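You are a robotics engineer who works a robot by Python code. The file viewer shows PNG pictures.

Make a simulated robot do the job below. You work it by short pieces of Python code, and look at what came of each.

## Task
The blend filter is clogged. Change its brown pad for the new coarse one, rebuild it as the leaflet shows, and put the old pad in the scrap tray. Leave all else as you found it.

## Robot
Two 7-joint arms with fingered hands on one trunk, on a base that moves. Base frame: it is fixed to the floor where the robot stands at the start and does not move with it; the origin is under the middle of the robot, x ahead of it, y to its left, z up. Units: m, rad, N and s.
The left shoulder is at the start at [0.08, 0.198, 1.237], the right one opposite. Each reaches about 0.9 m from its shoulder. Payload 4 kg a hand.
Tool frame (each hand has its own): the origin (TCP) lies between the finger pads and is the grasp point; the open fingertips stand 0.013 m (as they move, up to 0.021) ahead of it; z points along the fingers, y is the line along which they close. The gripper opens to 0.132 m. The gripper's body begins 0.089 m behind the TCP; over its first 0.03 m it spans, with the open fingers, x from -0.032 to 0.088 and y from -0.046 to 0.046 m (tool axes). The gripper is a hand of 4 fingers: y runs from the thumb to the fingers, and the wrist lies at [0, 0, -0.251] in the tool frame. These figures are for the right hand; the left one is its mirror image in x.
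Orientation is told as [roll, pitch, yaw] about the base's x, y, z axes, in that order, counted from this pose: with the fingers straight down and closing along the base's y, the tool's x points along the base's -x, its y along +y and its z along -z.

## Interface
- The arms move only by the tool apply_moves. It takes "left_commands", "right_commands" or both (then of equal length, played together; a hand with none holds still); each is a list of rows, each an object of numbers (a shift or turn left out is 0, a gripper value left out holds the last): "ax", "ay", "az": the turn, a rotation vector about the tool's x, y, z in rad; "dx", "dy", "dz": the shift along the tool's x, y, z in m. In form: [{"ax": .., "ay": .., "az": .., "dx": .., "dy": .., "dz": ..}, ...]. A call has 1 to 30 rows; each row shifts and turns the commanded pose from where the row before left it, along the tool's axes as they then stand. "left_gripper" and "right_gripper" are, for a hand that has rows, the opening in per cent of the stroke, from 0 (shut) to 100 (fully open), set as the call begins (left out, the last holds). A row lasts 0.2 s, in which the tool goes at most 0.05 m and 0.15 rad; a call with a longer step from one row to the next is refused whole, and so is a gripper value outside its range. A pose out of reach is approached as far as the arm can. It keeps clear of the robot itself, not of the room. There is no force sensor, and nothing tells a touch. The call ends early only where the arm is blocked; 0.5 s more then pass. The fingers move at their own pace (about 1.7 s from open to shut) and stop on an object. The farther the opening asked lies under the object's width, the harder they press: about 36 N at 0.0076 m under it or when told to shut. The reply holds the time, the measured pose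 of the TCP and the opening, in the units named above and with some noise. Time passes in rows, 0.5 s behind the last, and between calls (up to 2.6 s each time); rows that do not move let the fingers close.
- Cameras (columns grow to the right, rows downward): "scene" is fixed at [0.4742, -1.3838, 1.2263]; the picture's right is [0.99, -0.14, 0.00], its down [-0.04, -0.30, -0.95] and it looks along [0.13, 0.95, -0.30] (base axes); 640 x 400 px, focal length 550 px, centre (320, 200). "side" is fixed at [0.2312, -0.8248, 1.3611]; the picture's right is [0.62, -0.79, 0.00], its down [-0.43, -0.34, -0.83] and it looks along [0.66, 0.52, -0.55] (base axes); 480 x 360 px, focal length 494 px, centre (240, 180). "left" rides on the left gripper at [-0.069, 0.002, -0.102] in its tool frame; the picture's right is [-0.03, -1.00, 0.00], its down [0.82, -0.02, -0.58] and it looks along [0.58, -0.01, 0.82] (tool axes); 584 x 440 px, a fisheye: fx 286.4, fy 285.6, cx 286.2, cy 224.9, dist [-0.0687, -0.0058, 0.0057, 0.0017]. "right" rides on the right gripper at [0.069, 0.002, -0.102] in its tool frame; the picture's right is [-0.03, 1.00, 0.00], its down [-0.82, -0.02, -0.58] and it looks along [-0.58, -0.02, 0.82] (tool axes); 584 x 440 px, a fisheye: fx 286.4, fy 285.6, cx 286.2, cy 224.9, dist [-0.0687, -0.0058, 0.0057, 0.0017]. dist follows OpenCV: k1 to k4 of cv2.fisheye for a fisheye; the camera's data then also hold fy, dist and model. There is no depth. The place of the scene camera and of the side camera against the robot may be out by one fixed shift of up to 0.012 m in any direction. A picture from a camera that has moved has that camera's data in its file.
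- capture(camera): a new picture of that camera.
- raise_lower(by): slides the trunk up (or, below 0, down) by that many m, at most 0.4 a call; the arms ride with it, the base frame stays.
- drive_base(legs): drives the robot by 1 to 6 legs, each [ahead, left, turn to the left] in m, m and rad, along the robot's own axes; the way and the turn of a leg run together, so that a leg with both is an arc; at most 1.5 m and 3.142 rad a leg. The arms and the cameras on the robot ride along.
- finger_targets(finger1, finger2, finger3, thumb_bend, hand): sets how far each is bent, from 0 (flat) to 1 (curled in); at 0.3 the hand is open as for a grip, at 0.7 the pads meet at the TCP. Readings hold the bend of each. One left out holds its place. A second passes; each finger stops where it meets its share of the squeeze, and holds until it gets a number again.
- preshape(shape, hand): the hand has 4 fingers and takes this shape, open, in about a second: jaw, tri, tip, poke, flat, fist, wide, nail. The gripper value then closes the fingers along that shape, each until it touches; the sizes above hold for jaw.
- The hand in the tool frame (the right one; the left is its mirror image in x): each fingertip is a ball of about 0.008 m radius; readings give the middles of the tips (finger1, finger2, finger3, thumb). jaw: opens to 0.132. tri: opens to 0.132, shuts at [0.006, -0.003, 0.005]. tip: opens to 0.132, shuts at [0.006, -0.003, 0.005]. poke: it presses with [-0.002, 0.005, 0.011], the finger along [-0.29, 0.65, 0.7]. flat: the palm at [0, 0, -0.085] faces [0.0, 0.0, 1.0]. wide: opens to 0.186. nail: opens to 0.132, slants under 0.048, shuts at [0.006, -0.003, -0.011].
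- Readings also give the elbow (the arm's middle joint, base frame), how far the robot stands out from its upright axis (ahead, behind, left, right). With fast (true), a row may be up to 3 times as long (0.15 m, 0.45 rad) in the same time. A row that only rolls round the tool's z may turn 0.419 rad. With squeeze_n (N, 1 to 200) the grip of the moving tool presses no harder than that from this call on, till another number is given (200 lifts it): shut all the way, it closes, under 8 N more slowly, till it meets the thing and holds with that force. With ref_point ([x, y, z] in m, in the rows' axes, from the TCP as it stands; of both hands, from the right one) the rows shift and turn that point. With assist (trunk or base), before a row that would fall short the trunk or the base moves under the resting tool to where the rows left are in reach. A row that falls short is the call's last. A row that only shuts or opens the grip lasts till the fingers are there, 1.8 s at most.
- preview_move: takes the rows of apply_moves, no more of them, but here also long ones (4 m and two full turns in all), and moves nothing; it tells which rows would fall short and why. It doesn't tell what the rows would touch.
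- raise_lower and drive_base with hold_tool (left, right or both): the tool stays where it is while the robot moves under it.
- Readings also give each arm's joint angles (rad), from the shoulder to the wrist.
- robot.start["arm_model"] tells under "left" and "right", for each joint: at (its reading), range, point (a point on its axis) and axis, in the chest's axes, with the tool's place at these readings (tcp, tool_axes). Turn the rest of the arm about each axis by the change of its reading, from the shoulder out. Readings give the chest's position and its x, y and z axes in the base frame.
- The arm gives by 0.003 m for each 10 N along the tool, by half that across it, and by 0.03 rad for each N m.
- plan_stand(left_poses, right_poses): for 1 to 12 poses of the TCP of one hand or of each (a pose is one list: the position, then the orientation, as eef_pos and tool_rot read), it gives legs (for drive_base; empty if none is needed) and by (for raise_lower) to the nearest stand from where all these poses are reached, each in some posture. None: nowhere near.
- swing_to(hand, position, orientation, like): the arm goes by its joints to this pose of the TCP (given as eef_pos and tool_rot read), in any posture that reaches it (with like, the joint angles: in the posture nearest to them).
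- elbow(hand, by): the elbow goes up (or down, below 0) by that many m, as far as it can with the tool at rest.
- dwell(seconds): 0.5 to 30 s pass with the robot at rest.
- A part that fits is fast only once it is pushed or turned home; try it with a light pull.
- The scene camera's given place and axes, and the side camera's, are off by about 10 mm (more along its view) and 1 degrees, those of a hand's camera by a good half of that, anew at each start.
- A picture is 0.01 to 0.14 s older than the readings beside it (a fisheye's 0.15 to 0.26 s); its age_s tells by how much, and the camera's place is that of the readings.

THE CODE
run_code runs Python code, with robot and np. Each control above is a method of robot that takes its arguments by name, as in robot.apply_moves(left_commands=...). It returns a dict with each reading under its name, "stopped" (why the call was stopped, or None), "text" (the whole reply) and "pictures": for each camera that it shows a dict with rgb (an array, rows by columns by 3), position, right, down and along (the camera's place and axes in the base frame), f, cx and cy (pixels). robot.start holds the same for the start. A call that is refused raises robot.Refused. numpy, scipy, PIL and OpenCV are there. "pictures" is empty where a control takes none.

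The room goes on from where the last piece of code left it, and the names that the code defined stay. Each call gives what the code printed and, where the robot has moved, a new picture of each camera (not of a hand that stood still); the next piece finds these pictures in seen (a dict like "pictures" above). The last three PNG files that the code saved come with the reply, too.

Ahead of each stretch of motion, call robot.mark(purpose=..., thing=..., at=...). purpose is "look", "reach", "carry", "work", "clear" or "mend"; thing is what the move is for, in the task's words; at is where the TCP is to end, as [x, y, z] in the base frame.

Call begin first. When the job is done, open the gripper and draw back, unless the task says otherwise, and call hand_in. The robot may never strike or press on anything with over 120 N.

Request:
begin()

```text
The code runs in /workdir/runs/start0.
t: 0.0
left_eef_pos: [0.4516, -0.0863, 0.861]
left_tool_rot: [-0.001, 0.0, -0.002]
left_grip_width: 0.1318
left_shape: jaw
left_bend: [0.3, 0.3, 0.3, 0.3]
left_fingertips: [[-0.0175, 0.0746, 0.0047], [0.018, 0.0738, 0.0057], [0.018, -0.0739, 0.0053], [-0.0174, -0.0745, 0.005]]
left_joint angles: [-0.651, 0.12, 0.84, 1.1, 1.857, 2.848, -2.204]
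left_elbow: [0.2216, 0.0907, 1.0033]
right_eef_pos: [0.3429, -0.3771, 0.862]
right_tool_rot: [0.001, 0.0, 0.0]
right_grip_width: 0.1318
right_shape: jaw
right_bend: [0.3, 0.3, 0.3, 0.3]
right_fingertips: [[0.0178, 0.0744, 0.0045], [-0.0178, 0.074, 0.0048], [-0.018, -0.074, 0.0054], [0.0172, -0.0731, 0.0046]]
right_joint angles: [0.599, -0.714, 1.429, 1.33, 1.904, 2.8, -0.265]
right_elbow: [0.1042, -0.2137, 1.0075]
trunk travel left (down, up): [-0.646, 0.194]
robot x, y, heading: [-0.0007, -0.0003, 0.002]
stands out: [0.546, 0.275, 0.291, 0.459]
chest position: [0.0023, -0.0012, 1.2373]
chest axes: [[1.0, 0.0, -0.0016], [0.0, 1.0, 0.0011], [0.0016, -0.0011, 1.0]]
at 0 s; pictures: scene, right, left, side
```

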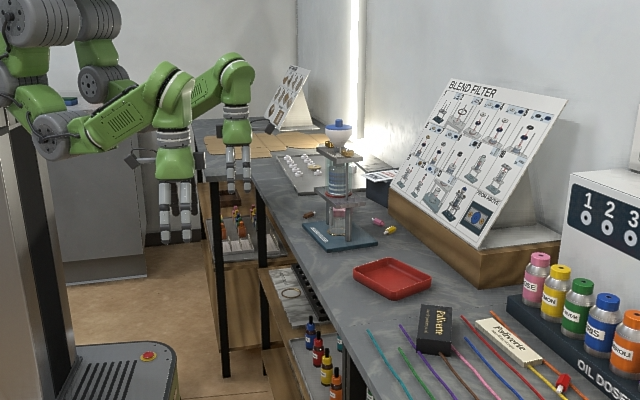

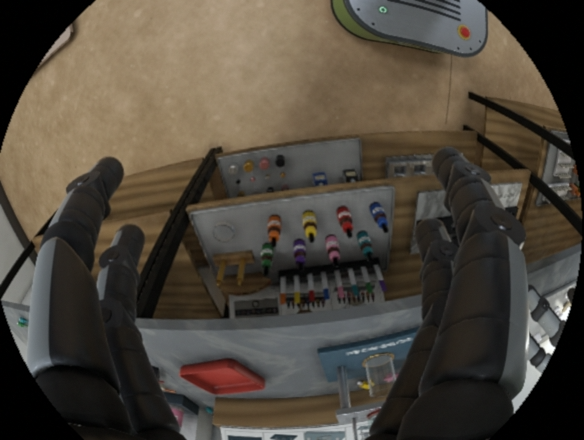

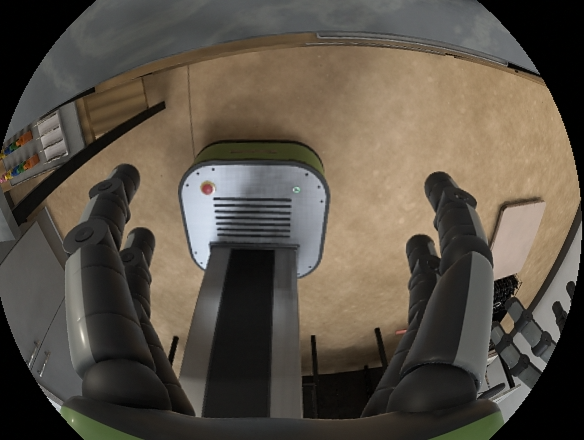

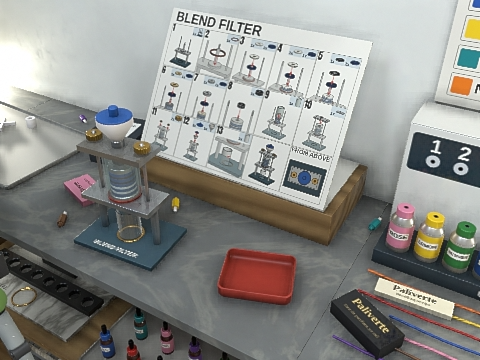

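```python
from PIL import Image
import cv2
print(robot.start.keys())
P=robot.start['pictures']
for k,v in P.items():
    print(k,{a:(b if a!='rgb' else b.shape) for a,b in v.items()})
def crop(p,box,s,name):
    im=Image.fromarray(p['rgb'] if isinstance(p,dict) else p).crop(box); im=im.resize((int(im.width*s),int(im.height*s)),Image.LANCZOS); im.save(name)
crop(P['side'],(130,0,390,220),5,'a.png')
crop(P['side'],(0,80,220,290),5,'b.png')
crop(P['scene'],(240,100,440,310),5,'c.png')
print(robot.start['arm_model'])
```

```text
dict_keys(['stopped', 'text', 't', 'left_eef_pos', 'left_tool_rot', 'left_grip_width', 'left_shape', 'left_bend', 'left_fingertips', 'left_joint angles', 'left_elbow', 'right_eef_pos', 'right_tool_rot', 'right_grip_width', 'right_shape', 'right_bend', 'right_fingertips', 'right_joint angles', 'right_elbow', 'trunk travel left (down, up)', 'robot x, y, heading', 'stands out', 'chest position', 'chest axes', 'pictures', 'arm_model'])
scene {'position': array([ 0.4742, -1.3838,  1.2263]), 'right': array([ 0.9901, -0.1402,  0.    ]), 'down': array([-0.0418, -0.2953, -0.9545]), 'along': array([ 0.1338,  0.9451, -0.2982]), 'f': 549.5, 'cx': 320.0, 'cy': 200.0, 'age_s': 0.081, 'rgb': (400, 640, 3)}
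right {'position': array([ 0.2729, -0.3757,  0.9635]), 'right': array([ 2.430e-02,  9.997e-01, -5.000e-04]), 'down': array([ 0.8156, -0.0196,  0.5782]), 'along': array([ 0.578 , -0.0146, -0.8159]), 'f': 286.4, 'cx': 286.2, 'cy': 224.9, 'fy': 285.6, 'dist': array([-0.0687, -0.0058,  0.0057,  0.0017]), 'model': 'fisheye', 'age_s': 0.226, 'rgb': (440, 584, 3)}
left {'position': array([ 0.5201, -0.0818,  0.9655]), 'right': array([ 2.420e-02, -9.997e-01, -8.000e-04]), 'down': array([-0.8169, -0.0203,  0.5765]), 'along': array([-0.5763, -0.0133, -0.8172]), 'f': 286.4, 'cx': 286.2, 'cy': 224.9, 'fy': 285.6, 'dist': array([-0.0687, -0.0058,  0.0057,  0.0017]), 'model': 'fisheye', 'age_s': 0.184, 'rgb': (440, 584, 3)}
side {'position': array([ 0.2312, -0.8248,  1.3611]), 'right': array([ 0.6189, -0.7855,  0.    ]), 'down': array([-0.4325, -0.3408, -0.8348]), 'along': array([ 0.6557,  0.5166, -0.5506]), 'f': 494.5, 'cx': 240.0, 'cy': 180.0, 'age_s': 0.09, 'rgb': (360, 480, 3)}
{'left': {'at': [-0.65083, 0.12008, 0.83863, 1.10008, 1.8579, 2.84855, -2.20383], 'range': [[-1.8675, 1.8675], [-1.15192, 2.16421], [-0.45379, 1.65806], [0.03491, 2.56563], [-2.86234, 2.86234], [-2.86234, 2.86234], [-3.00197, 3.00197]], 'point': [[0.0779, 0.199, 0.1001], [0.0781, 0.1989, 0.0], [0.0943, 0.1865, -0.1666], [0.2202, 0.0906, -0.2333], [0.3023, 0.0281, -0.2192], [0.4479, -0.0828, -0.1216], [0.4481, -0.0829, -0.1916]], 'axis': [[-0.0016, 0.0011, 1.0], [-0.6059, -0.7955, -0.0001], [-0.6059, -0.7955, -0.0001], [-0.6059, -0.7955, -0.0001], [-0.7019, 0.5347, -0.4705], [-0.5134, 0.6992, 0.4975], [-0.0026, 0.002, 1.0]], 'slides': [False, False, False, False, False, False, False], 'tcp': [0.4486, -0.0833, -0.3729], 'tool_axes': [[-1.0, 0.0002, -0.0025], [0.0002, 1.0, -0.002], [0.0026, -0.002, -1.0]]}, 'right':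 {'at': [0.59847, -0.71314, 1.42925, 1.32959, 1.90485, 2.79898, -0.26442], 'range': [[-1.8675, 1.8675], [-1.15192, 2.16421], [-0.45379, 1.65806], [0.03491, 2.56563], [-2.86234, 2.86234], [-2.86234, 2.86234], [-3.00197, 3.00197]], 'point': [[0.0779, -0.1961, 0.1005], [0.0781, -0.1962, 0.0005], [-0.0125, -0.1344, -0.1267], [0.1012, -0.2119, -0.2295], [0.1865, -0.2701, -0.2167], [0.3388, -0.374, -0.1215], [0.339, -0.374, -0.1915]], 'axis': [[0.0016, -0.0011, -1.0], [-0.5634, -0.8262, 0.0], [-0.5634, -0.8262, 0.0], [-0.5634, -0.8262, 0.0], [0.7341, -0.5005, 0.459], [0.8373, -0.2273, -0.4973], [0.0032, -0.001, -1.0]], 'slides': [False, False, False, False, False, False, False], 'tcp': [0.3396, -0.3742, -0.3728], 'tool_axes': [[-1.0, 0.0005, -0.0032], [0.0005, 1.0, -0.001], [0.0032, -0.001, -1.0]]}}
at 0 s; pictures: a.png, b.png, c.png
```

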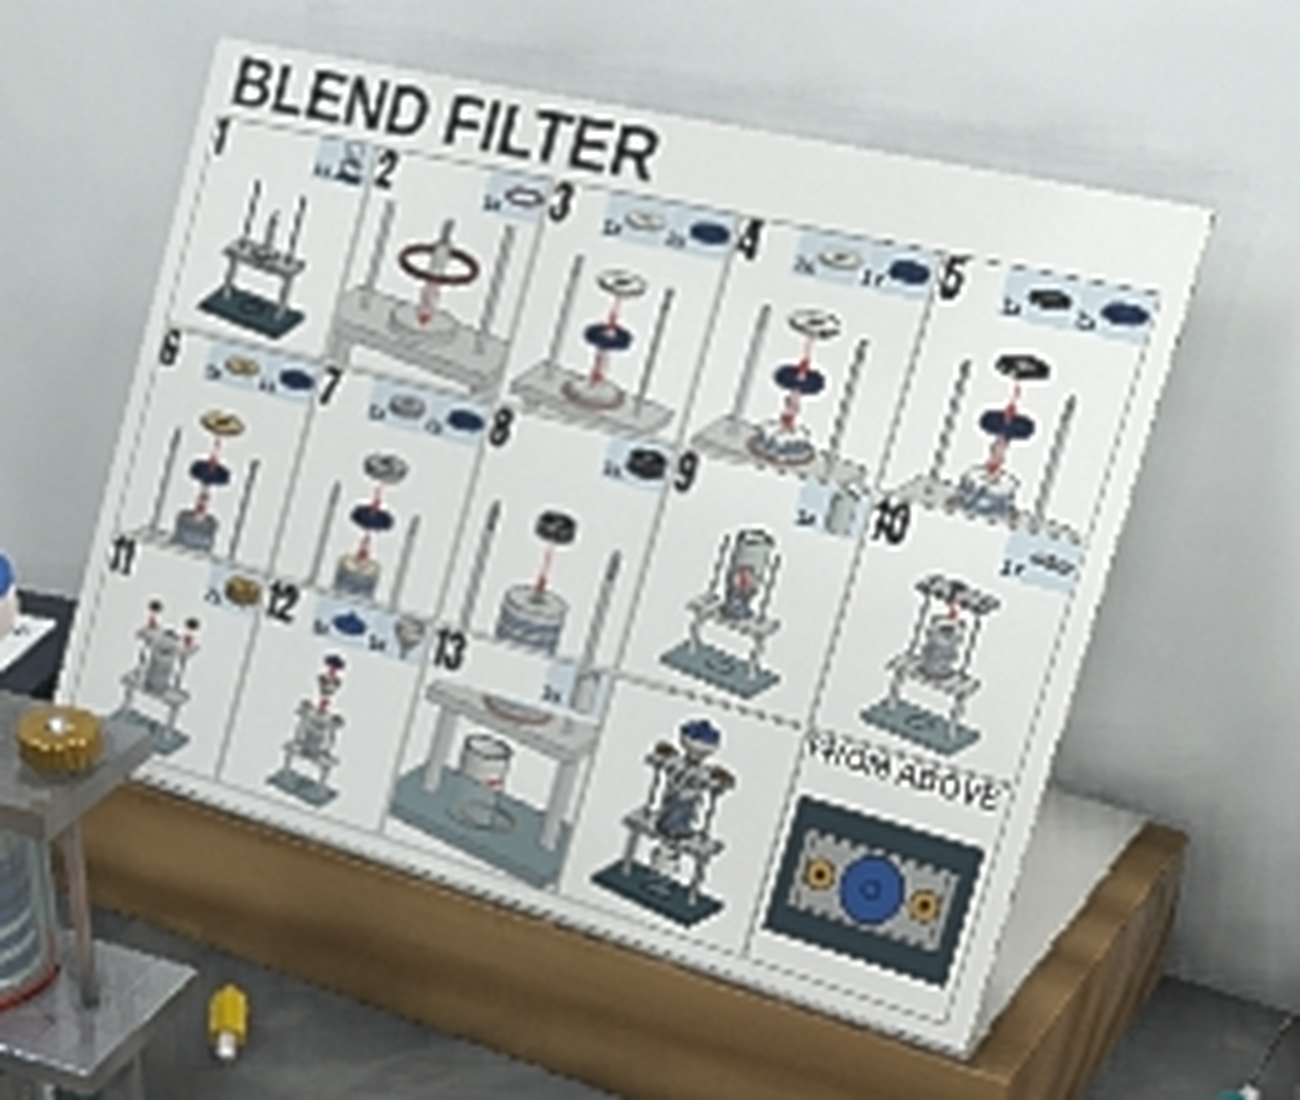

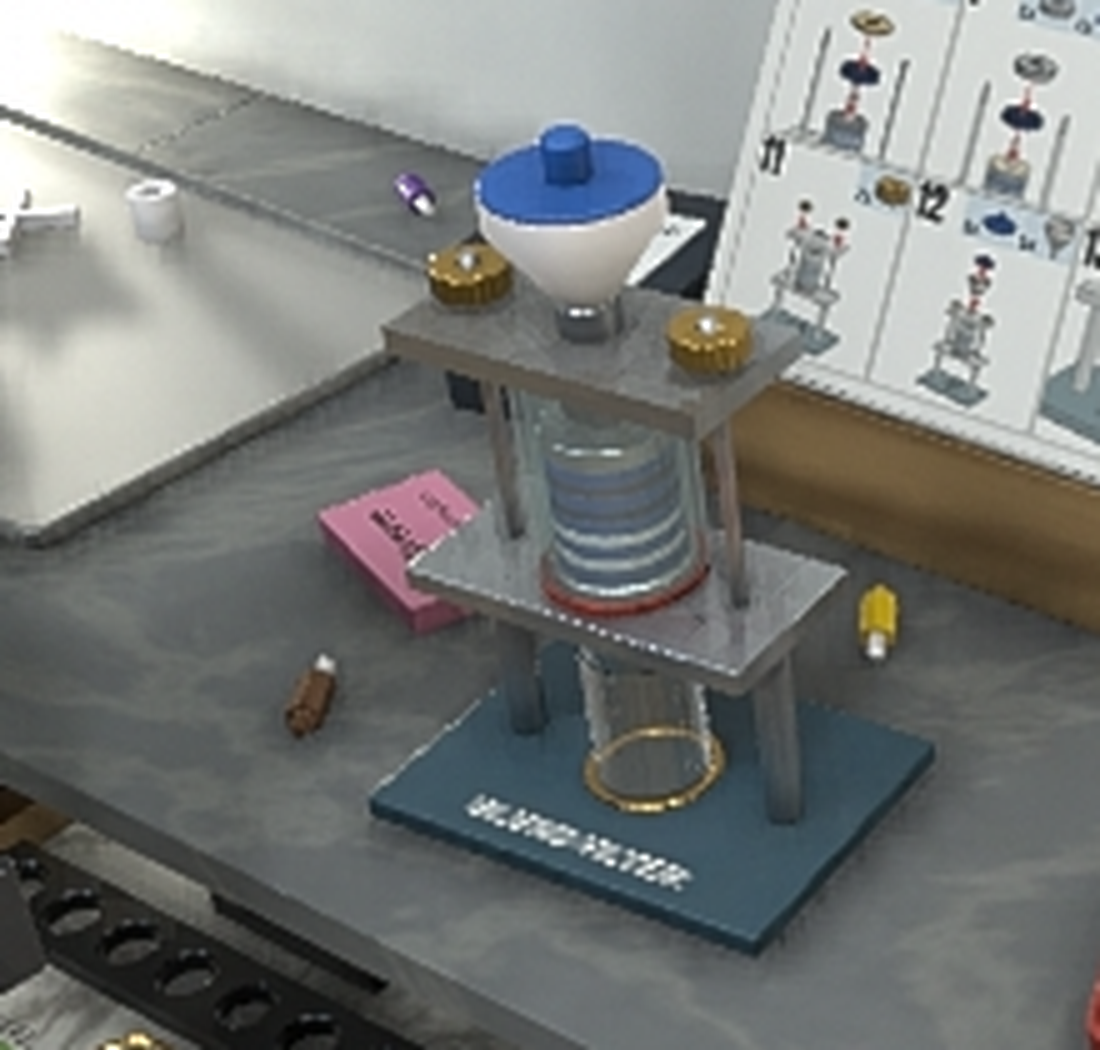

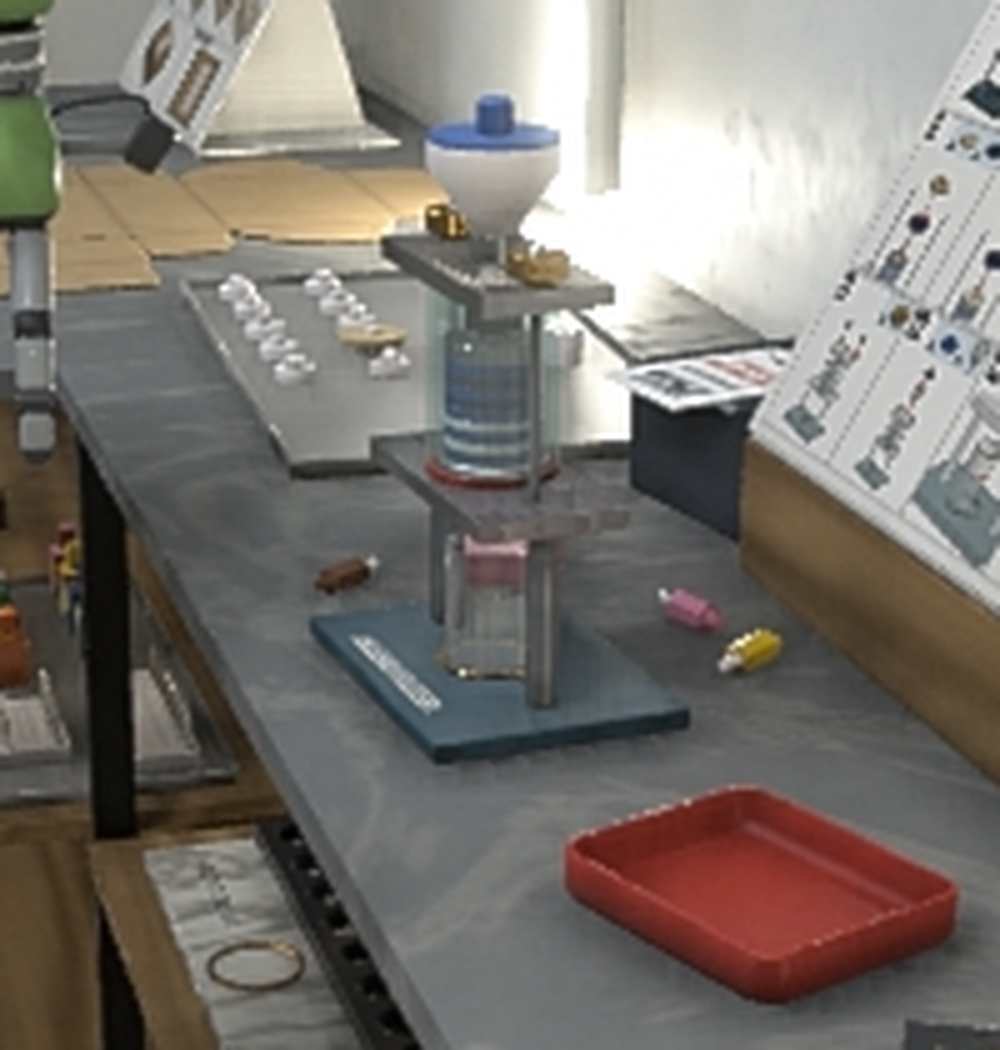

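```python
def avg(cam,n=12):
    ps=[robot.capture(camera=cam)['pictures'][cam] for i in range(n)]
    p=dict(ps[-1]); p['rgb']=np.clip(np.mean([q['rgb'].astype(float) for q in ps],0)+.5,0,255).astype(np.uint8)
    return p
r=robot.capture(camera='side'); print(r['text'])
S0=avg('side'); C0=avg('scene')
print(robot.capture(camera='side')['t'] if 't' in r else r.keys())
crop(S0,(140,20,380,130),6,'a.png')
crop(C0,(390,70,580,260),6,'b.png')
crop(C0,(260,130,410,220),8,'c.png')
```

```text
taken
dict_keys(['stopped', 'text', 'taken', 'pictures'])
at 0 s; pictures: a.png, b.png, c.png
```

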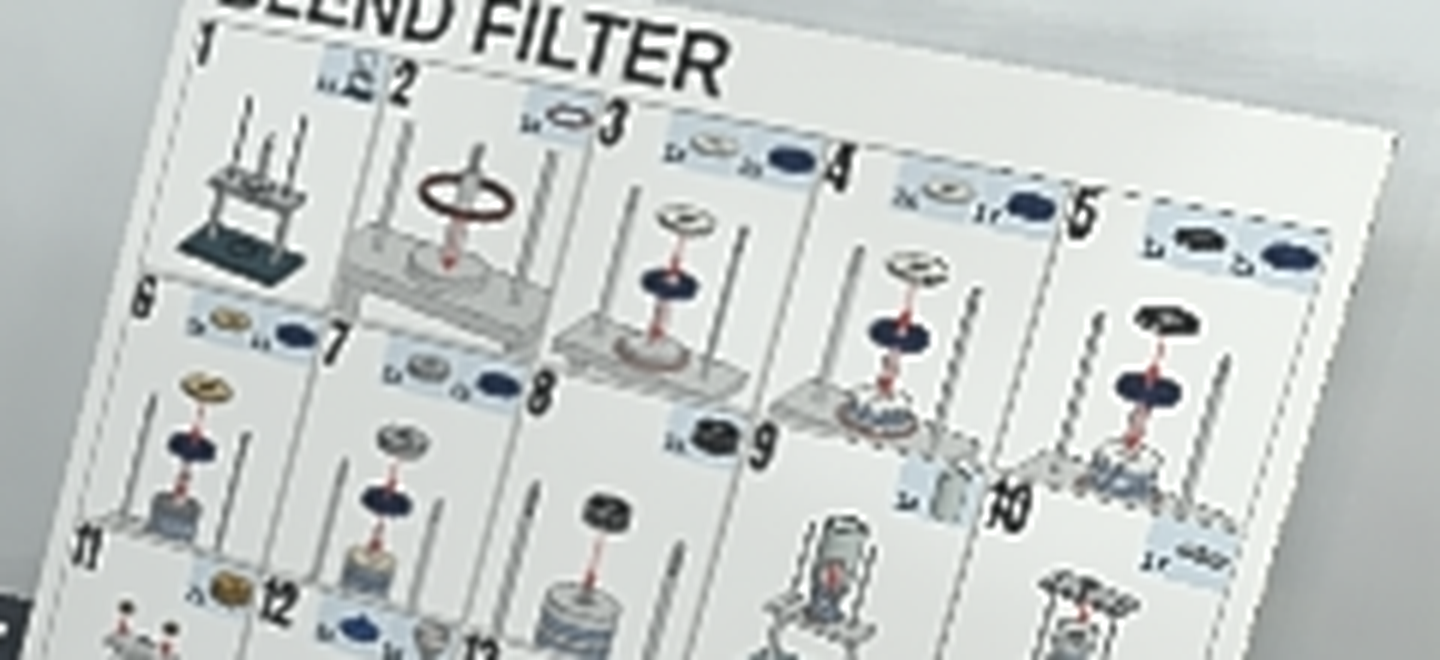

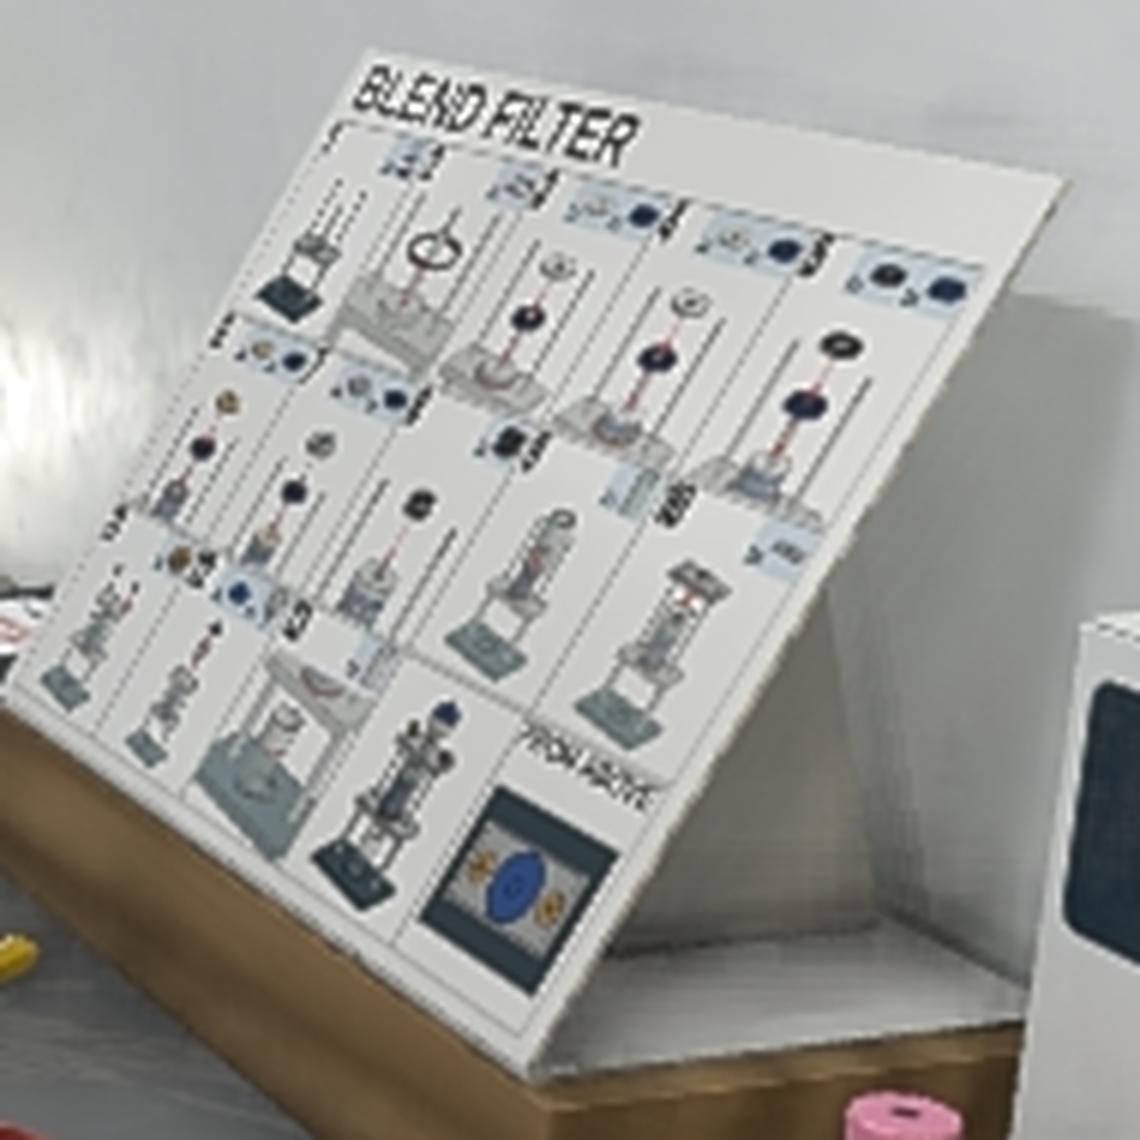

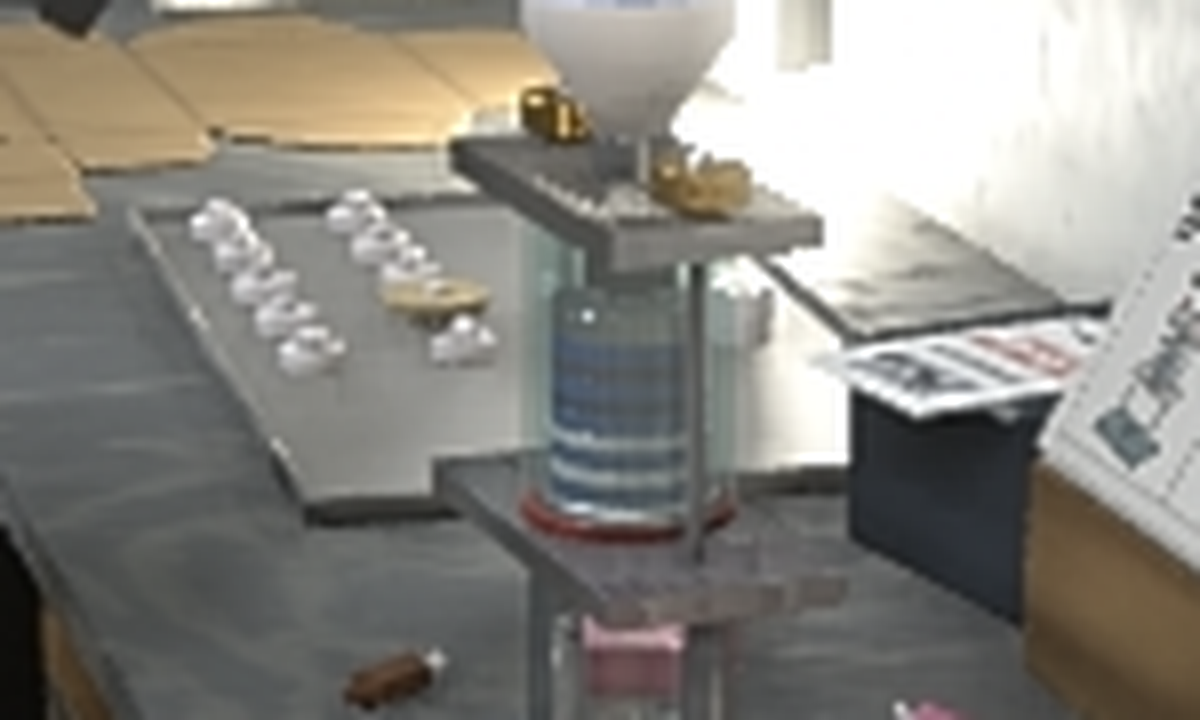

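```python
from scipy.spatial.transform import Rotation as Rot
def ray(p,u,v):
    if p.get('model')=='fisheye':
        K=np.array([[p['f'],0,p['cx']],[0,p['fy'],p['cy']],[0,0,1.]])
        xd=(u-p['cx'])/p['f']; yd=(v-p['cy'])/p['fy']; td=np.hypot(xd,yd); k=p['dist']; t=td
        for i in range(30):
            f=t*(1+k[0]*t**2+k[1]*t**4+k[2]*t**6+k[3]*t**8)-td
            df=1+3*k[0]*t**2+5*k[1]*t**4+7*k[2]*t**6+9*k[3]*t**8
            t-=f/df
        s=np.sin(t)/max(td,1e-12); d=np.array([xd*s,yd*s,np.cos(t)])
    else:
        d=np.array([(u-p['cx'])/p['f'],(v-p['cy'])/p['f'],1.])
    w=d[0]*np.array(p['right'])+d[1]*np.array(p['down'])+d[2]*np.array(p['along'])
    return np.array(p['position'],float),w/np.linalg.norm(w)
def proj(p,X):
    X=np.atleast_2d(X)-np.array(p['position']); c=np.stack([X@p['right'],X@p['down'],X@p['along']],1)
    if p.get('model')=='fisheye':
        r=np.hypot(c[:,0],c[:,1]); t=np.arctan2(r,c[:,2]); k=p['dist']
        td=t*(1+k[0]*t**2+k[1]*t**4+k[2]*t**6+k[3]*t**8); s=td/np.maximum(r,1e-12)
        return np.stack([p['cx']+p['f']*c[:,0]*s,p['cy']+p['fy']*c[:,1]*s],1)
    return np.stack([p['cx']+p['f']*c[:,0]/c[:,2],p['cy']+p['f']*c[:,1]/c[:,2]],1)
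def tri(*obs):
    A=np.zeros((3,3));b=np.zeros(3);R=[]
    for p,u,v in obs:
        o,d=ray(p,u,v);M=np.eye(3)-np.outer(d,d);A+=M;b+=M@o;R.append((o,M))
    X=np.linalg.solve(A,b)
    return X,[round(float(np.linalg.norm(M@(X-o))),4) for o,M in R]
def onz(p,u,v,z):
    o,d=ray(p,u,v);return o+d*(z-o[2])/d[2]
np.set_printoptions(precision=4,suppress=True,linewidth=160)
sb=lambda u,v:(S0,u/5-.5,80+v/5-.5)
cb=lambda u,v:(C0,240+u/5-.5,100+v/5-.5)
pts={'knobtop':((565,137),(495,100)),'nutR':((708,322),(540,248)),'nutL':((468,256),(447,203)),
'top FR':((697,417),(481,292)),'top FL':((384,329),(381,238)),'top BR':((803,343),(613,286)),
'mid FR':((738,674),(478,523)),'mid FL':((408,570),(372,438)),'mid BR':((845,570),(630,511)),
'base FR':((757,935),(437,748)),'base FL':((371,800),(310,620)),'base BR':((934,745),(690,708)),
'tray corner':((30,535),(292,465)),'brown':((312,697),(345,575)),'yellow':((878,620),(752,650)),'whitecup':((152,190),(567,325))}
for k,(a,b) in pts.items(): print(k,tri(sb(*a),cb(*b)))
```

```text
knobtop (array([ 0.6744, -0.2219,  1.0329]), [0.0078, 0.0078])
nutR (array([ 0.6857, -0.2673,  0.9771]), [0.0083, 0.0083])
nutL (array([ 0.6611, -0.1767,  0.9804]), [0.007, 0.007])
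top FR (array([ 0.656 , -0.293 ,  0.9651]), [0.0083, 0.0083])
top FL (array([ 0.6317, -0.1663,  0.9626]), [0.0078, 0.0078])
top BR (array([ 0.7141, -0.2801,  0.962 ]), [0.0091, 0.0091])
mid FR (array([ 0.6545, -0.2987,  0.8677]), [0.0079, 0.0079])
mid FL (array([ 0.627 , -0.159 ,  0.8656]), [0.0089, 0.0089])
mid BR (array([ 0.7245, -0.2779,  0.8628]), [0.0083, 0.0083])
base FR (array([ 0.6348, -0.3154,  0.7743]), [0.0075, 0.0075])
base FL (array([ 0.5976, -0.1505,  0.7743]), [0.0086, 0.0086])
base BR (array([ 0.7498, -0.2908,  0.7746]), [0.0093, 0.0093])
tray corner (array([0.6157, 0.1133, 0.7726]), [0.0094, 0.0094])
brown (array([ 0.6236, -0.0758,  0.7703]), [0.0087, 0.0087])
yellow (array([ 0.7989, -0.2126,  0.77  ]), [0.0095, 0.0095])
whitecup (array([0.8192, 0.3353, 0.7921]), [0.0113, 0.0113])
at 0 s; pictures: none, as the robot has not moved
```

```python
crop(S0,(70,95,180,225),9,'a.png')
crop(C0,(305,110,375,215),11,'b.png')
st=robot.start
R0=np.array([[-1,0,0],[0,1,0],[0,0,-1.]])
def Rt(rpy): return Rot.from_euler('xyz',rpy).as_matrix()@R0
def rpy(R): return Rot.from_matrix(R@R0.T).as_euler('xyz')
def tips(s,h): return np.array(s[h+'_eef_pos'])+np.array(s[h+'_fingertips'])@Rt(s[h+'_tool_rot']).T
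from PIL import ImageDraw
def over(p,box,s,name,pts=(),lines=(),r=3):
    im=Image.fromarray(p['rgb']).crop(box); im=im.resize((int(im.width*s),int(im.height*s)),Image.LANCZOS); d=ImageDraw.Draw(im)
    T=lambda X:(proj(p,X)+.5-np.array(box[:2]))*s
    for X in pts:
        u,v=T(X)[0]; d.ellipse([u-r,v-r,u+r,v+r],outline=(255,0,0))
    for L in lines:
        d.line([tuple(q) for q in T(np.array(L))],fill=(0,255,0),width=1)
    if name: im.save(name)
    return im
over(C0,(140,140,280,260),8,'c.png',pts=list(tips(st,'left'))+list(tips(st,'right')))
print(proj(C0,tips(st,'left')),proj(C0,tips(st,'right')))
print(proj(S0,tips(st,'left')),proj(S0,tips(st,'right')))
```

```text
[[242.9275 179.7903]
 [228.9011 180.7565]
 [227.6985 197.4005]
 [243.2505 196.7276]] [[172.1191 219.2421]
 [190.0913 218.6316]
 [183.3048 246.2831]
 [162.9651 246.7275]]
[[-44.4665 203.9823]
 [-65.1095 214.4305]
 [-20.2288 250.7238]
 [  1.6545 238.8982]] [[-46.0385 343.9839]
 [-17.9999 326.1887]
 [ 50.2886 391.4957]
 [ 21.2074 413.8703]]
at 0 s; pictures: a.png, b.png, c.png
```

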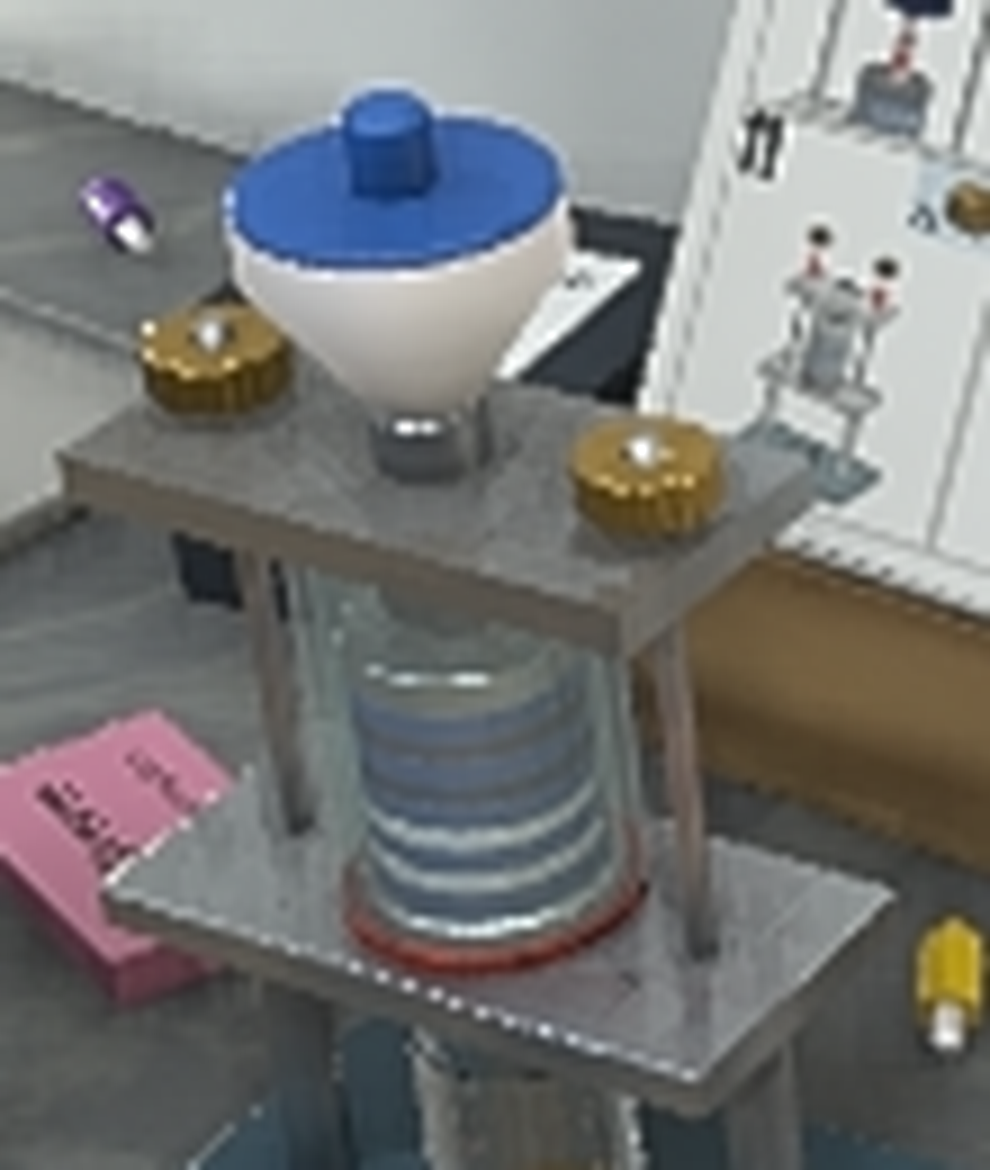

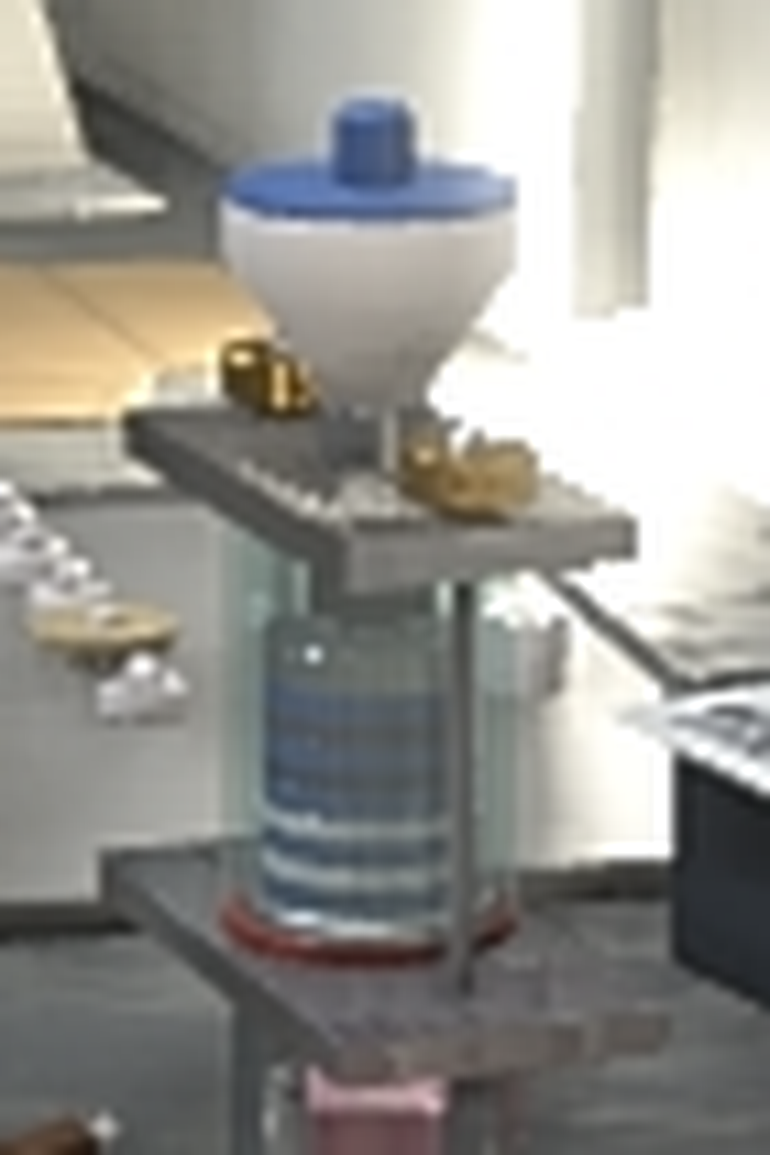

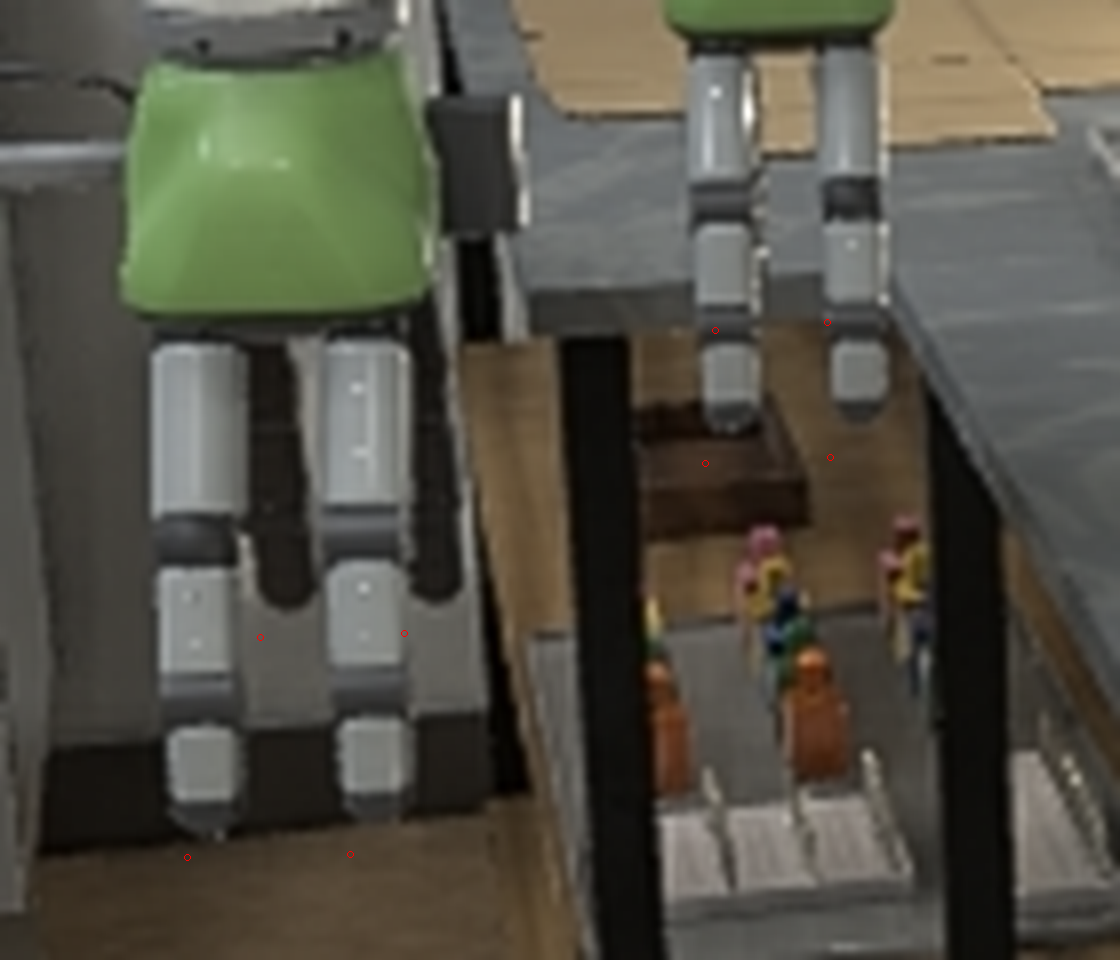

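```python
from scipy.optimize import least_squares
def adj(p,x):
    q=dict(p); R=Rot.from_rotvec(x[3:6]).as_matrix(); q['position']=np.array(p['position'])+x[:3]
    for k in ('right','down','along'): q[k]=R@np.array(p[k])
    return q
tr=tips(st,'right'); tl=tips(st,'left')
knownC=[(tr[0],175.4,211.8),(tr[1],193.9,211),(tr[2],186.25,237.6),(tr[3],165.25,239.5),(tl[2],230.9,189.9),(tl[3],246.75,188.5)]
names=list(pts)
def res(x):
    S=adj(S0,x[:6]);C=adj(C0,x[6:12]);r=[]
    r+=list(x[0:3]/.012)+list(x[3:6]/.012)+list(x[6:9]/.012)+list(x[9:12]/.012)
    for X,u,v in knownC: r+=list((proj(C,X)[0]-(u,v))/1.)
    XX={}
    for i,k in enumerate(names):
        X=x[12+3*i:15+3*i];XX[k]=X;a,b=pts[k]; w=2 if k in('whitecup','brown','yellow','tray corner') else .7
        r+=list((proj(S,X)[0]-sb(*a)[1:])/w)+list((proj(C,X)[0]-cb(*b)[1:])/w)
    for a,b in [('top FR','top FL'),('top FR','top BR'),('mid FR','mid FL'),('mid FR','mid BR'),('base FR','base FL'),('base FR','base BR'),('nutL','nutR')]: r.append((XX[a][2]-XX[b][2])/.001)
    return np.array(r)
x0=np.concatenate([np.zeros(12)]+[tri(sb(*pts[k][0]),cb(*pts[k][1]))[0] for k in names])
sol=least_squares(res,x0); print(sol.x[:12],np.abs(sol.fun).max())
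xS,xC=sol.x[:6],sol.x[6:12]
for i,k in enumerate(names): print(k,sol.x[12+3*i:15+3*i])
S=adj(S0,xS);C=adj(C0,xC)
zt=0.755
for n,uv in {'edge1':(252,176),'edge2':(328,310),'edge3':(368,398),'red FL':(353,268),'red FR':(395,295),'red BR':(431,280),'red BL':(388,257)}.items(): print(n,onz(C,*uv,zt+(0.02 if 'red' in n else 0)))
cc=lambda u,v:(C,260+u/8-.5,130+v/8-.5)
for n,uv in {'r1':(308,345),'r2':(285,310),'r3':(262,280),'r4':(240,250),'r5':(218,218),'s1':(465,338),'pad':(436,295),'s3':(410,260),'s4':(380,240),'s5':(357,208),'trayFL':(130,210),'trayFR':(305,505)}.items(): print(n,onz(*cc(*uv),0.775 if 'tray' not in n else .762))
crop(robot.start['pictures']['right'],(0,0,584,440),2,'a.png')
crop(S0,(0,70,120,200),8,'b.png')
```

```text
[-0.0015 -0.0001 -0.003  -0.0067 -0.0059 -0.0015  0.0031  0.0027 -0.0093 -0.0069  0.0079  0.007 ] 1.0451875943429303
knobtop [ 0.6716 -0.2245  1.0215]
nutR [ 0.682  -0.272   0.9672]
nutL [ 0.6592 -0.1779  0.9677]
top FR [ 0.6548 -0.2936  0.9523]
top FL [ 0.6281 -0.1712  0.952 ]
top BR [ 0.7104 -0.2847  0.952 ]
mid FR [ 0.6531 -0.3003  0.855 ]
mid FL [ 0.6233 -0.1645  0.8548]
mid BR [ 0.7199 -0.285   0.8545]
base FR [ 0.6319 -0.3207  0.7645]
base FL [ 0.5938 -0.1575  0.7644]
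base BR [ 0.7462 -0.2964  0.7647]
tray corner [0.6107 0.1038 0.7615]
brown [ 0.6197 -0.0828  0.7596]
yellow [ 0.7939 -0.2199  0.7608]
whitecup [0.8104 0.3194 0.7813]
edge1 [0.4847 0.3271 0.755 ]
edge2 [ 0.5981 -0.5608  0.755 ]
edge3 [ 0.6156 -0.7954  0.755 ]
red FL [ 0.6633 -0.4444  0.775 ]
red FR [ 0.7135 -0.5619  0.775 ]
red BR [ 0.7927 -0.5155  0.775 ]
red BL [ 0.7417 -0.4041  0.775 ]
r1 [0.6271 0.2706 0.775 ]
r2 [0.6232 0.3264 0.775 ]
r3 [0.6183 0.3771 0.775 ]
r4 [0.6135 0.4306 0.775 ]
r5 [0.6088 0.4909 0.775 ]
s1 [0.6889 0.2715 0.775 ]
pad [0.6861 0.3408 0.775 ]
s3 [0.6826 0.4014 0.775 ]
s4 [0.6741 0.4389 0.775 ]
s5 [0.6707 0.5    0.775 ]
trayFL [0.5744 0.5681 0.762 ]
trayFR [0.6095 0.101  0.762 ]
at 0 s; pictures: a.png, b.png
```

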